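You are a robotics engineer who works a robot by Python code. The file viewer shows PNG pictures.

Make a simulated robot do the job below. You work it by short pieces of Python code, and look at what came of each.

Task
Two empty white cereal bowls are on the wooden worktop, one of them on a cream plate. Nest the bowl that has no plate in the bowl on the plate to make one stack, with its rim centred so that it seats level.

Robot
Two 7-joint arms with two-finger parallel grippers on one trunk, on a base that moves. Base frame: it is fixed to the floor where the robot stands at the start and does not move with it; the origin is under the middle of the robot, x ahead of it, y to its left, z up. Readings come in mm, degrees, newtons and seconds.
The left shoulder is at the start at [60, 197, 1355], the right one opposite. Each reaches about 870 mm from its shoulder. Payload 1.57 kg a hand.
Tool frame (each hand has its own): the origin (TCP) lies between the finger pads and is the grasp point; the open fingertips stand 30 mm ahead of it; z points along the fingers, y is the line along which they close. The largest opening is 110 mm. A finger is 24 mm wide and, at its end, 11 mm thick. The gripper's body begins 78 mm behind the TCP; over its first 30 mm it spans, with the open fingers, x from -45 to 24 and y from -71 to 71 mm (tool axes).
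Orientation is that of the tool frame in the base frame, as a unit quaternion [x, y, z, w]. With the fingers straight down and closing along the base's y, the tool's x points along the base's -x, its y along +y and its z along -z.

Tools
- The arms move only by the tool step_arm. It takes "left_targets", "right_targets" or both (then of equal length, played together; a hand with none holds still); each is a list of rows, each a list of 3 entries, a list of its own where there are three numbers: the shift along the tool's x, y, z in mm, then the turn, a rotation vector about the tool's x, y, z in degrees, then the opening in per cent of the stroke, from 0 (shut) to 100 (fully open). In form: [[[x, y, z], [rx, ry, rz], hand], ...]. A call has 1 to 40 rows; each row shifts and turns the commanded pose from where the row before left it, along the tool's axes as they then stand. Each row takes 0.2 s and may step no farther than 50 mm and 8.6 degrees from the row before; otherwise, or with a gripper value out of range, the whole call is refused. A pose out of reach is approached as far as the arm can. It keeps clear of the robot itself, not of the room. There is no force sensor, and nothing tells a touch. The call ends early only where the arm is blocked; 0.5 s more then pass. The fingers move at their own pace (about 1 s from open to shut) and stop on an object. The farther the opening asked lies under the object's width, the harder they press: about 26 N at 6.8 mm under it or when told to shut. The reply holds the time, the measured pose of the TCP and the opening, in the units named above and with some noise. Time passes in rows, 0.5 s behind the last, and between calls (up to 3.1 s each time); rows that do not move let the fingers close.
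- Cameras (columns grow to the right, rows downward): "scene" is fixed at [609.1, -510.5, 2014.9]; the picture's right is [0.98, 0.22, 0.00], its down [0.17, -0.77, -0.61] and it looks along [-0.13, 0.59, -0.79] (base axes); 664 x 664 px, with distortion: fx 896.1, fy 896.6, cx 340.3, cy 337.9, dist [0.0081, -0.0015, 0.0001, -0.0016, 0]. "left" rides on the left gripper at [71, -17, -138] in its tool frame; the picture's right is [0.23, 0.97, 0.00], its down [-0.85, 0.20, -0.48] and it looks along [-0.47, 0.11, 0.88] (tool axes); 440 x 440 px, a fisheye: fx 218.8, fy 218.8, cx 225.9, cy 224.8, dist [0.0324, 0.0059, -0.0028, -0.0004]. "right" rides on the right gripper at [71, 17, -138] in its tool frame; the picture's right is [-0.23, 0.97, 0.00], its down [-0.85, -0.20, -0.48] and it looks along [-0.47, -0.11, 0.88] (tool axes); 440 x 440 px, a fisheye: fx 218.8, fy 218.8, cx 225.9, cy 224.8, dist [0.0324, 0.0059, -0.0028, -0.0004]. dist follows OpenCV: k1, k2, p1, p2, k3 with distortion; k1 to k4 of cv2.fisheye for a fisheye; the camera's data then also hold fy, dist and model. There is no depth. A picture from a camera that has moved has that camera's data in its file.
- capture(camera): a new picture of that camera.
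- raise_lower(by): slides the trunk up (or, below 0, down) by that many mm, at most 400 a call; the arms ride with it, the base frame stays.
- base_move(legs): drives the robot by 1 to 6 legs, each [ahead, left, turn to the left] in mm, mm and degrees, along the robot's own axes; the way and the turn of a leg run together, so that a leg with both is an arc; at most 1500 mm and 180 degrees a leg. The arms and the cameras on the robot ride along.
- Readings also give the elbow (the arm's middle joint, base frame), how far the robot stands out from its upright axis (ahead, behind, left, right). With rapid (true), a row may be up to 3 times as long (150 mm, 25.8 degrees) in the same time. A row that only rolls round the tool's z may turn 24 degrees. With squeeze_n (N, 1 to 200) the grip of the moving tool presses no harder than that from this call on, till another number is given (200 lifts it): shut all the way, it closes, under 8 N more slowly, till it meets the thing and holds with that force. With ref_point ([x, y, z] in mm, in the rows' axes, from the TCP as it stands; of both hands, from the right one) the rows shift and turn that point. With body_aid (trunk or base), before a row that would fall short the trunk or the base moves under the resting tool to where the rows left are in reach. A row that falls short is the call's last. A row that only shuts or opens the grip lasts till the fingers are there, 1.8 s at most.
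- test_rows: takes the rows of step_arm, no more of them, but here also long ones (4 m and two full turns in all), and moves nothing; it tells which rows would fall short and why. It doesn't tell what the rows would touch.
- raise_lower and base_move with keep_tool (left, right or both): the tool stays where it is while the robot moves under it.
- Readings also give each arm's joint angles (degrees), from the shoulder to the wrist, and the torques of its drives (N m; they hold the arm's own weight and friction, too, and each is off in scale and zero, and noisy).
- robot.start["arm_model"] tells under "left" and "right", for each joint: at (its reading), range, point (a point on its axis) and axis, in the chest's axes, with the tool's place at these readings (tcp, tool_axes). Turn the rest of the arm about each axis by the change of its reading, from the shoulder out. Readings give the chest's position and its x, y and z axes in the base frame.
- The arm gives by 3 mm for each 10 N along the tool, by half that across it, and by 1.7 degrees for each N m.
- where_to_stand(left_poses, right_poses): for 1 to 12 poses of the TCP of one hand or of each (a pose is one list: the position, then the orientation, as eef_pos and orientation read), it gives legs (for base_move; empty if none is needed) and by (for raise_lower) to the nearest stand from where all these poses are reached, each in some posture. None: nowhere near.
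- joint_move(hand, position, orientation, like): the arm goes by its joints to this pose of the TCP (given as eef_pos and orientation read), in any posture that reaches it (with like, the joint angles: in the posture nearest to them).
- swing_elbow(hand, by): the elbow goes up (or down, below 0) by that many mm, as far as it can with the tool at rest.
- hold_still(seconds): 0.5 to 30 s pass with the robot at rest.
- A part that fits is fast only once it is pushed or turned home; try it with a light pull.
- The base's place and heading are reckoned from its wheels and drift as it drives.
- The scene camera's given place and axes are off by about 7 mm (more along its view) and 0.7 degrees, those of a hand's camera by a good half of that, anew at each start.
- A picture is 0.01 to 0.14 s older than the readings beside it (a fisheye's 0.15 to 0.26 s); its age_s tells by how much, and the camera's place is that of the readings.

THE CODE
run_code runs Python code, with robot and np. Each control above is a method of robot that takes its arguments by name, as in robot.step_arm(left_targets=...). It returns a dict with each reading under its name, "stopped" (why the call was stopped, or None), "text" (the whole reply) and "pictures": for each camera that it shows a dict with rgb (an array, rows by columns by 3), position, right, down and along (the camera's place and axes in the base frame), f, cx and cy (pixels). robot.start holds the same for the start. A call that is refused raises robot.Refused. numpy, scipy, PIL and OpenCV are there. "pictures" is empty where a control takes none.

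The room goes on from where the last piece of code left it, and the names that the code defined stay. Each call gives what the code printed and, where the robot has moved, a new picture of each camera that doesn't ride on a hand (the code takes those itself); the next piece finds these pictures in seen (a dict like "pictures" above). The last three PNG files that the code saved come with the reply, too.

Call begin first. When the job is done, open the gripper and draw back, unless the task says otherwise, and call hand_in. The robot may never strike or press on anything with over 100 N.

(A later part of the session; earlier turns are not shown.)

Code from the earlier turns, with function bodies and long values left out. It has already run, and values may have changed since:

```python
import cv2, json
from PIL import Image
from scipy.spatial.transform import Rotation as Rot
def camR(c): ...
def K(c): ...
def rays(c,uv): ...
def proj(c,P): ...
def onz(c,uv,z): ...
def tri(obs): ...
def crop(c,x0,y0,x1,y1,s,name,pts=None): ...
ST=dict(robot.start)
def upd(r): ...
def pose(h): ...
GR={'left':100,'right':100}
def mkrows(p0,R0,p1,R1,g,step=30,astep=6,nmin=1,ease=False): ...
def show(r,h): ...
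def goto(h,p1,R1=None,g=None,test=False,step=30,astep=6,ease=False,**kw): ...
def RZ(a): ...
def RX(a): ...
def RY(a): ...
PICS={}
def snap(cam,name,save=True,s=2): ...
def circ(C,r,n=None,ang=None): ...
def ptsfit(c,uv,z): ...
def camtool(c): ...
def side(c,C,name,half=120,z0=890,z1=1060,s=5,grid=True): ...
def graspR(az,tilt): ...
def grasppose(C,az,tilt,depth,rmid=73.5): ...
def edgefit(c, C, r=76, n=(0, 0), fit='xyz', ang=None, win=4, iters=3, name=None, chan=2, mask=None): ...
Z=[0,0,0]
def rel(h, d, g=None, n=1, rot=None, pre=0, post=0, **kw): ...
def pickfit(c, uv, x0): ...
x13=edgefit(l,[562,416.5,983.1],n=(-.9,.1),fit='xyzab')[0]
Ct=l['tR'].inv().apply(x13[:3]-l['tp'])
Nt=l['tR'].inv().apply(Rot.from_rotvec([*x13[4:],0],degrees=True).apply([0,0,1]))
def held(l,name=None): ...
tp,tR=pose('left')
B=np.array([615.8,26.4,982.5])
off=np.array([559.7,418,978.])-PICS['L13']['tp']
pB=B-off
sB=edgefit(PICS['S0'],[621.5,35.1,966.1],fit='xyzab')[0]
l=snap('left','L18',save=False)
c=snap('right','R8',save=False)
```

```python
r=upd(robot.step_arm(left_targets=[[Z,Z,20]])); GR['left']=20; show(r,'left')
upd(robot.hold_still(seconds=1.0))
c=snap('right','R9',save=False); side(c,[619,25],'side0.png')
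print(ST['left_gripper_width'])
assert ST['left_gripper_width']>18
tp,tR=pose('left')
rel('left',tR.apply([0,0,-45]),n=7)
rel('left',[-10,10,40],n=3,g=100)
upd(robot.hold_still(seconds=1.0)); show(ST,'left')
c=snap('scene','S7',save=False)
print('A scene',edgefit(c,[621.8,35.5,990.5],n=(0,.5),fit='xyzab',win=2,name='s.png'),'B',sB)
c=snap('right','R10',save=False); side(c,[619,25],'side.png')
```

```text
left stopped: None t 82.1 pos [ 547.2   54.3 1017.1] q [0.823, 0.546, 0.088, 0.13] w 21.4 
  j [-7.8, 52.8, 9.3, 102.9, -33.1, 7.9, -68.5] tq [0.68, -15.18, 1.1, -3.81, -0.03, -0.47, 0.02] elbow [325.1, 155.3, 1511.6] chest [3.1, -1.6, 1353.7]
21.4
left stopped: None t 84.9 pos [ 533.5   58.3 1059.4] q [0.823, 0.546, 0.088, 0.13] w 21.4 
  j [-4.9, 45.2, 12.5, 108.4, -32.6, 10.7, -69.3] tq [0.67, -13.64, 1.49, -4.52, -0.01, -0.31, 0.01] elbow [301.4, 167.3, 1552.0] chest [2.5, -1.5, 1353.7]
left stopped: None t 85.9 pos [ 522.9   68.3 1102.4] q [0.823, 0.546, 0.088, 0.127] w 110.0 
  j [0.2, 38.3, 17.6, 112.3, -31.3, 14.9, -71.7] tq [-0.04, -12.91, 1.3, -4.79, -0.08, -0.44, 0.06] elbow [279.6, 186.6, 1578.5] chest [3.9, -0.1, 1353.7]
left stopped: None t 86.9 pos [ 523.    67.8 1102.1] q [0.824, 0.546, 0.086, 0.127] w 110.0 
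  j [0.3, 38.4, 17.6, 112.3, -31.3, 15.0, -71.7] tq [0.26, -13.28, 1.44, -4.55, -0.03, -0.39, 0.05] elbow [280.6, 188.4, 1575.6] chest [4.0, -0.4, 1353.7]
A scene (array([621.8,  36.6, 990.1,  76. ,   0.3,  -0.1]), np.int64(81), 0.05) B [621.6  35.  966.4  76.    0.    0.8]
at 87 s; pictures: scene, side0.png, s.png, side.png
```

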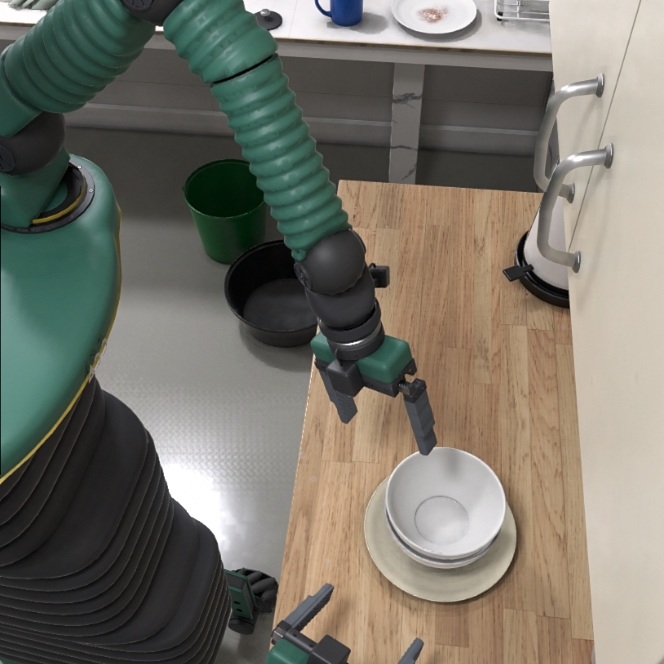

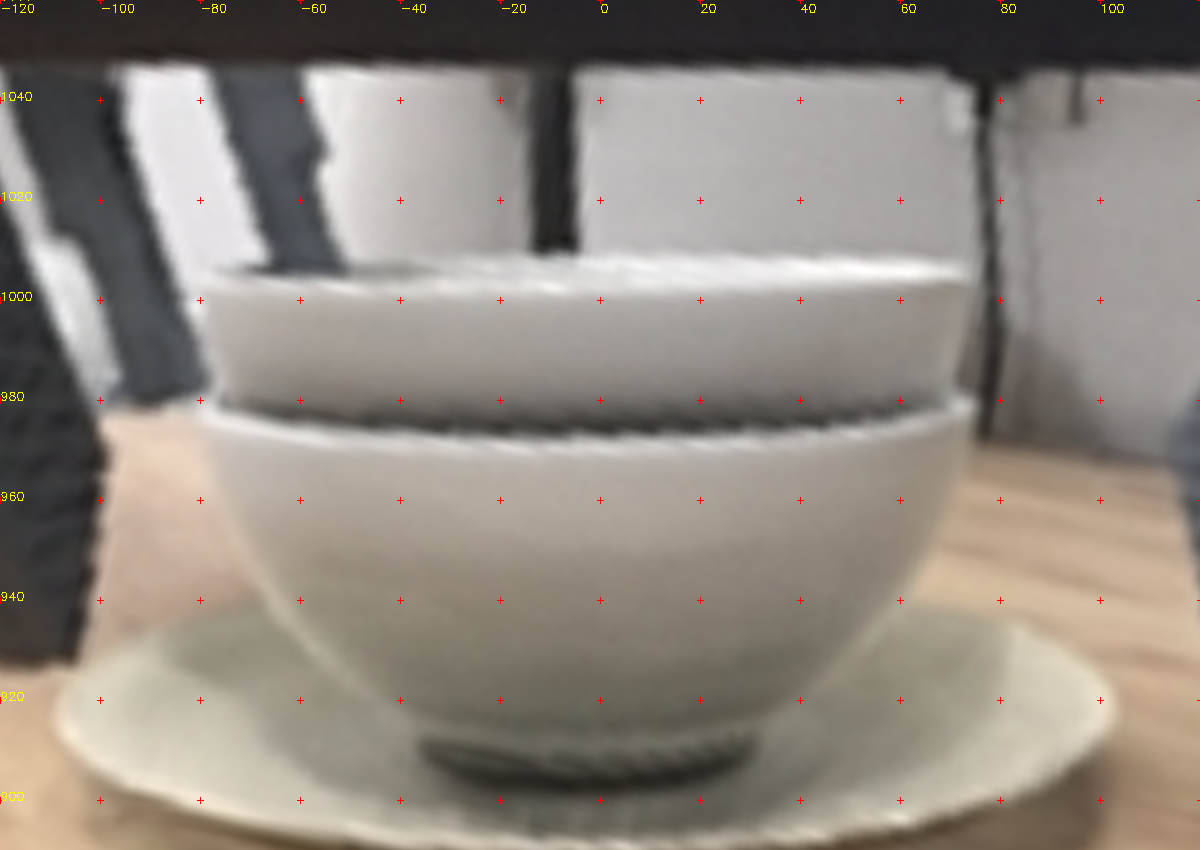

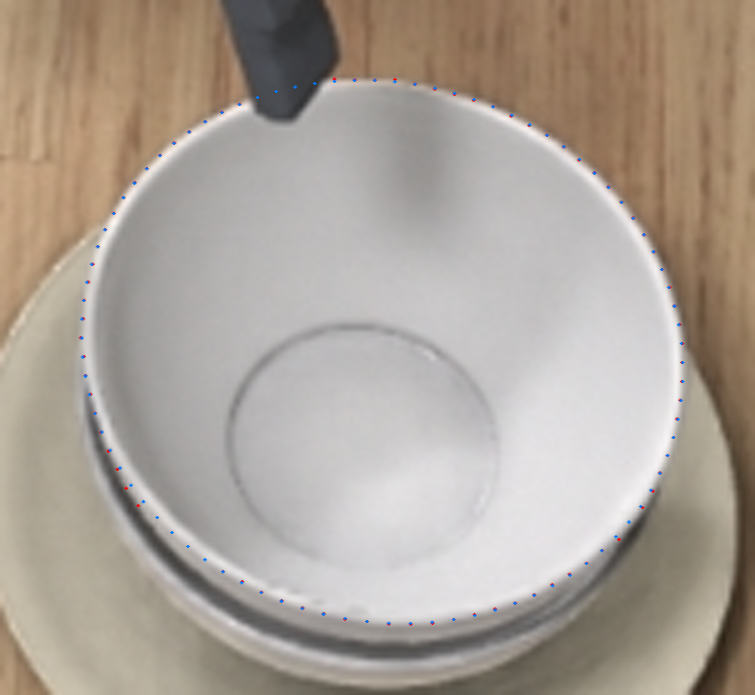

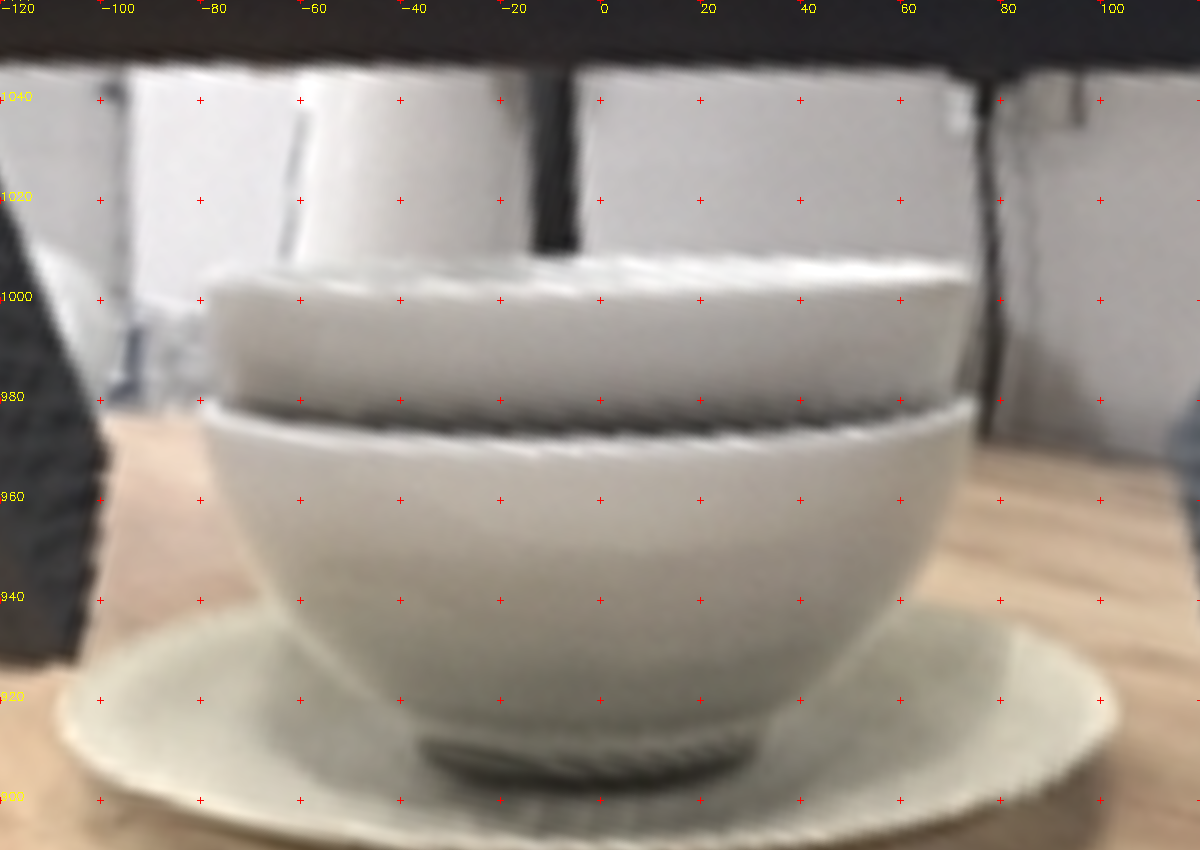

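```python
goto('left',[400,260,1180])
rel('right',[-70,-90,130],n=6)
upd(robot.hold_still(seconds=3))
c=snap('scene','S8',save=False)
print('A scene',edgefit(c,[621.8,36.5,990.5],n=(0,0),fit='xyzab',win=2),'B',sB)
a=cv2.resize(PICS['S0']['rgb'][220:620,340:600],None,fx=2.5,fy=2.5,interpolation=cv2.INTER_CUBIC); b=cv2.resize(c['rgb'][220:620,340:600],None,fx=2.5,fy=2.5,interpolation=cv2.INTER_CUBIC)
Image.fromarray(np.hstack([a,b])).save('cmp.png')
```

```text
left stopped: None t 89.2 pos [ 401.9  262.1 1176.5] q [0.824, 0.546, 0.086, 0.128] w 110.0 
  j [73.4, 19.1, 58.7, 137.6, -14.8, 18.8, -117.6] tq [0.35, -5.63, 1.53, -4.75, -0.01, -0.29, 0.03] elbow [126.3, 300.6, 1641.7] chest [2.1, -0.4, 1353.7]
right stopped: None t 90.9 pos [ 477.1 -251.6 1135.2] q [-0.507, 0.717, 0.276, 0.39] w 110.1 
  j [79.9, 73.5, 60.8, 104.4, -5.9, 44.7, -103.5] tq [-0.5, -11.66, 6.73, -1.15, 0.74, 0.28, -0.08] elbow [144.2, -490.2, 1426.8] chest [1.2, -1.7, 1353.3]
A scene (array([621.8,  36.3, 990.6,  76. ,   0.1,  -0.1]), np.int64(84), 0.03) B [621.6  35.  966.4  76.    0.    0.8]
at 94 s; pictures: scene, cmp.png
```

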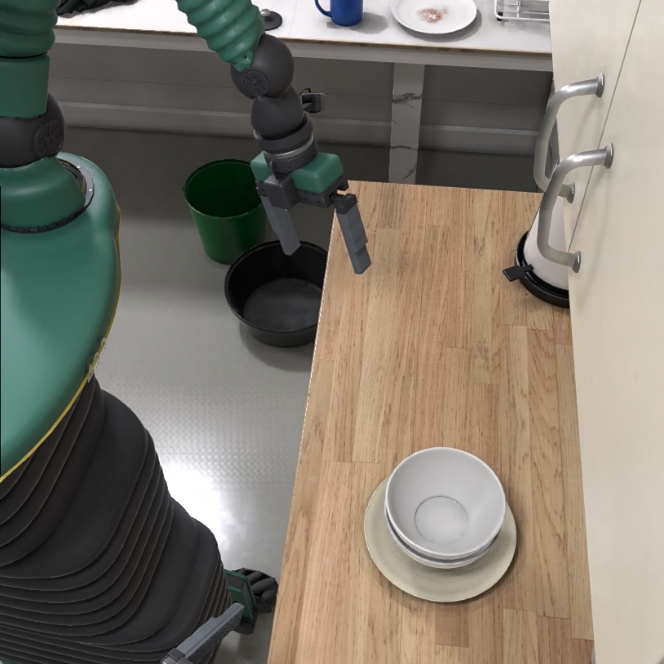

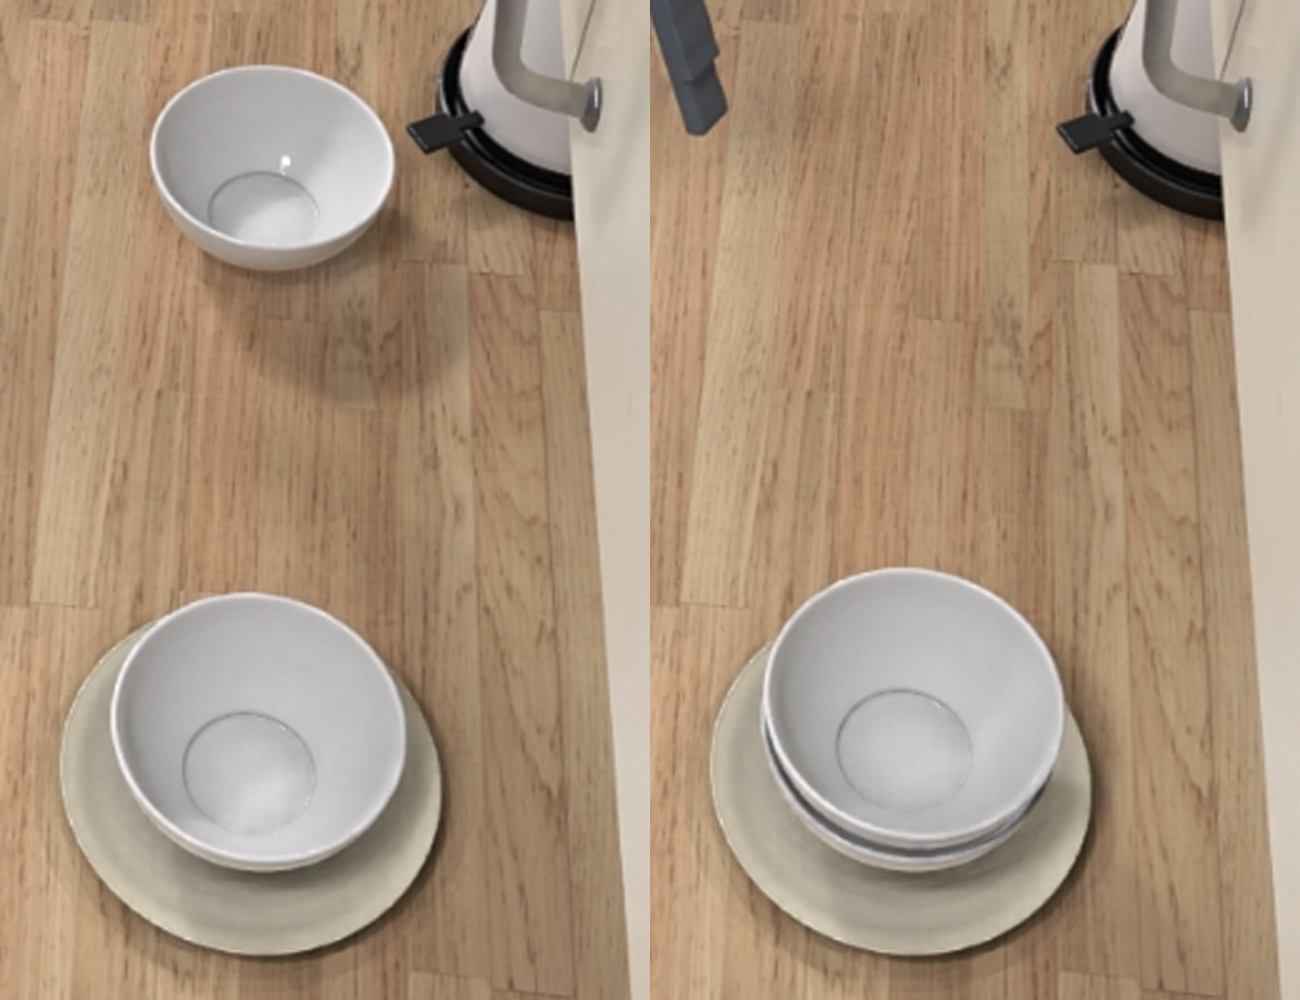

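Request:
hand_in()

```text
Handed in.
```

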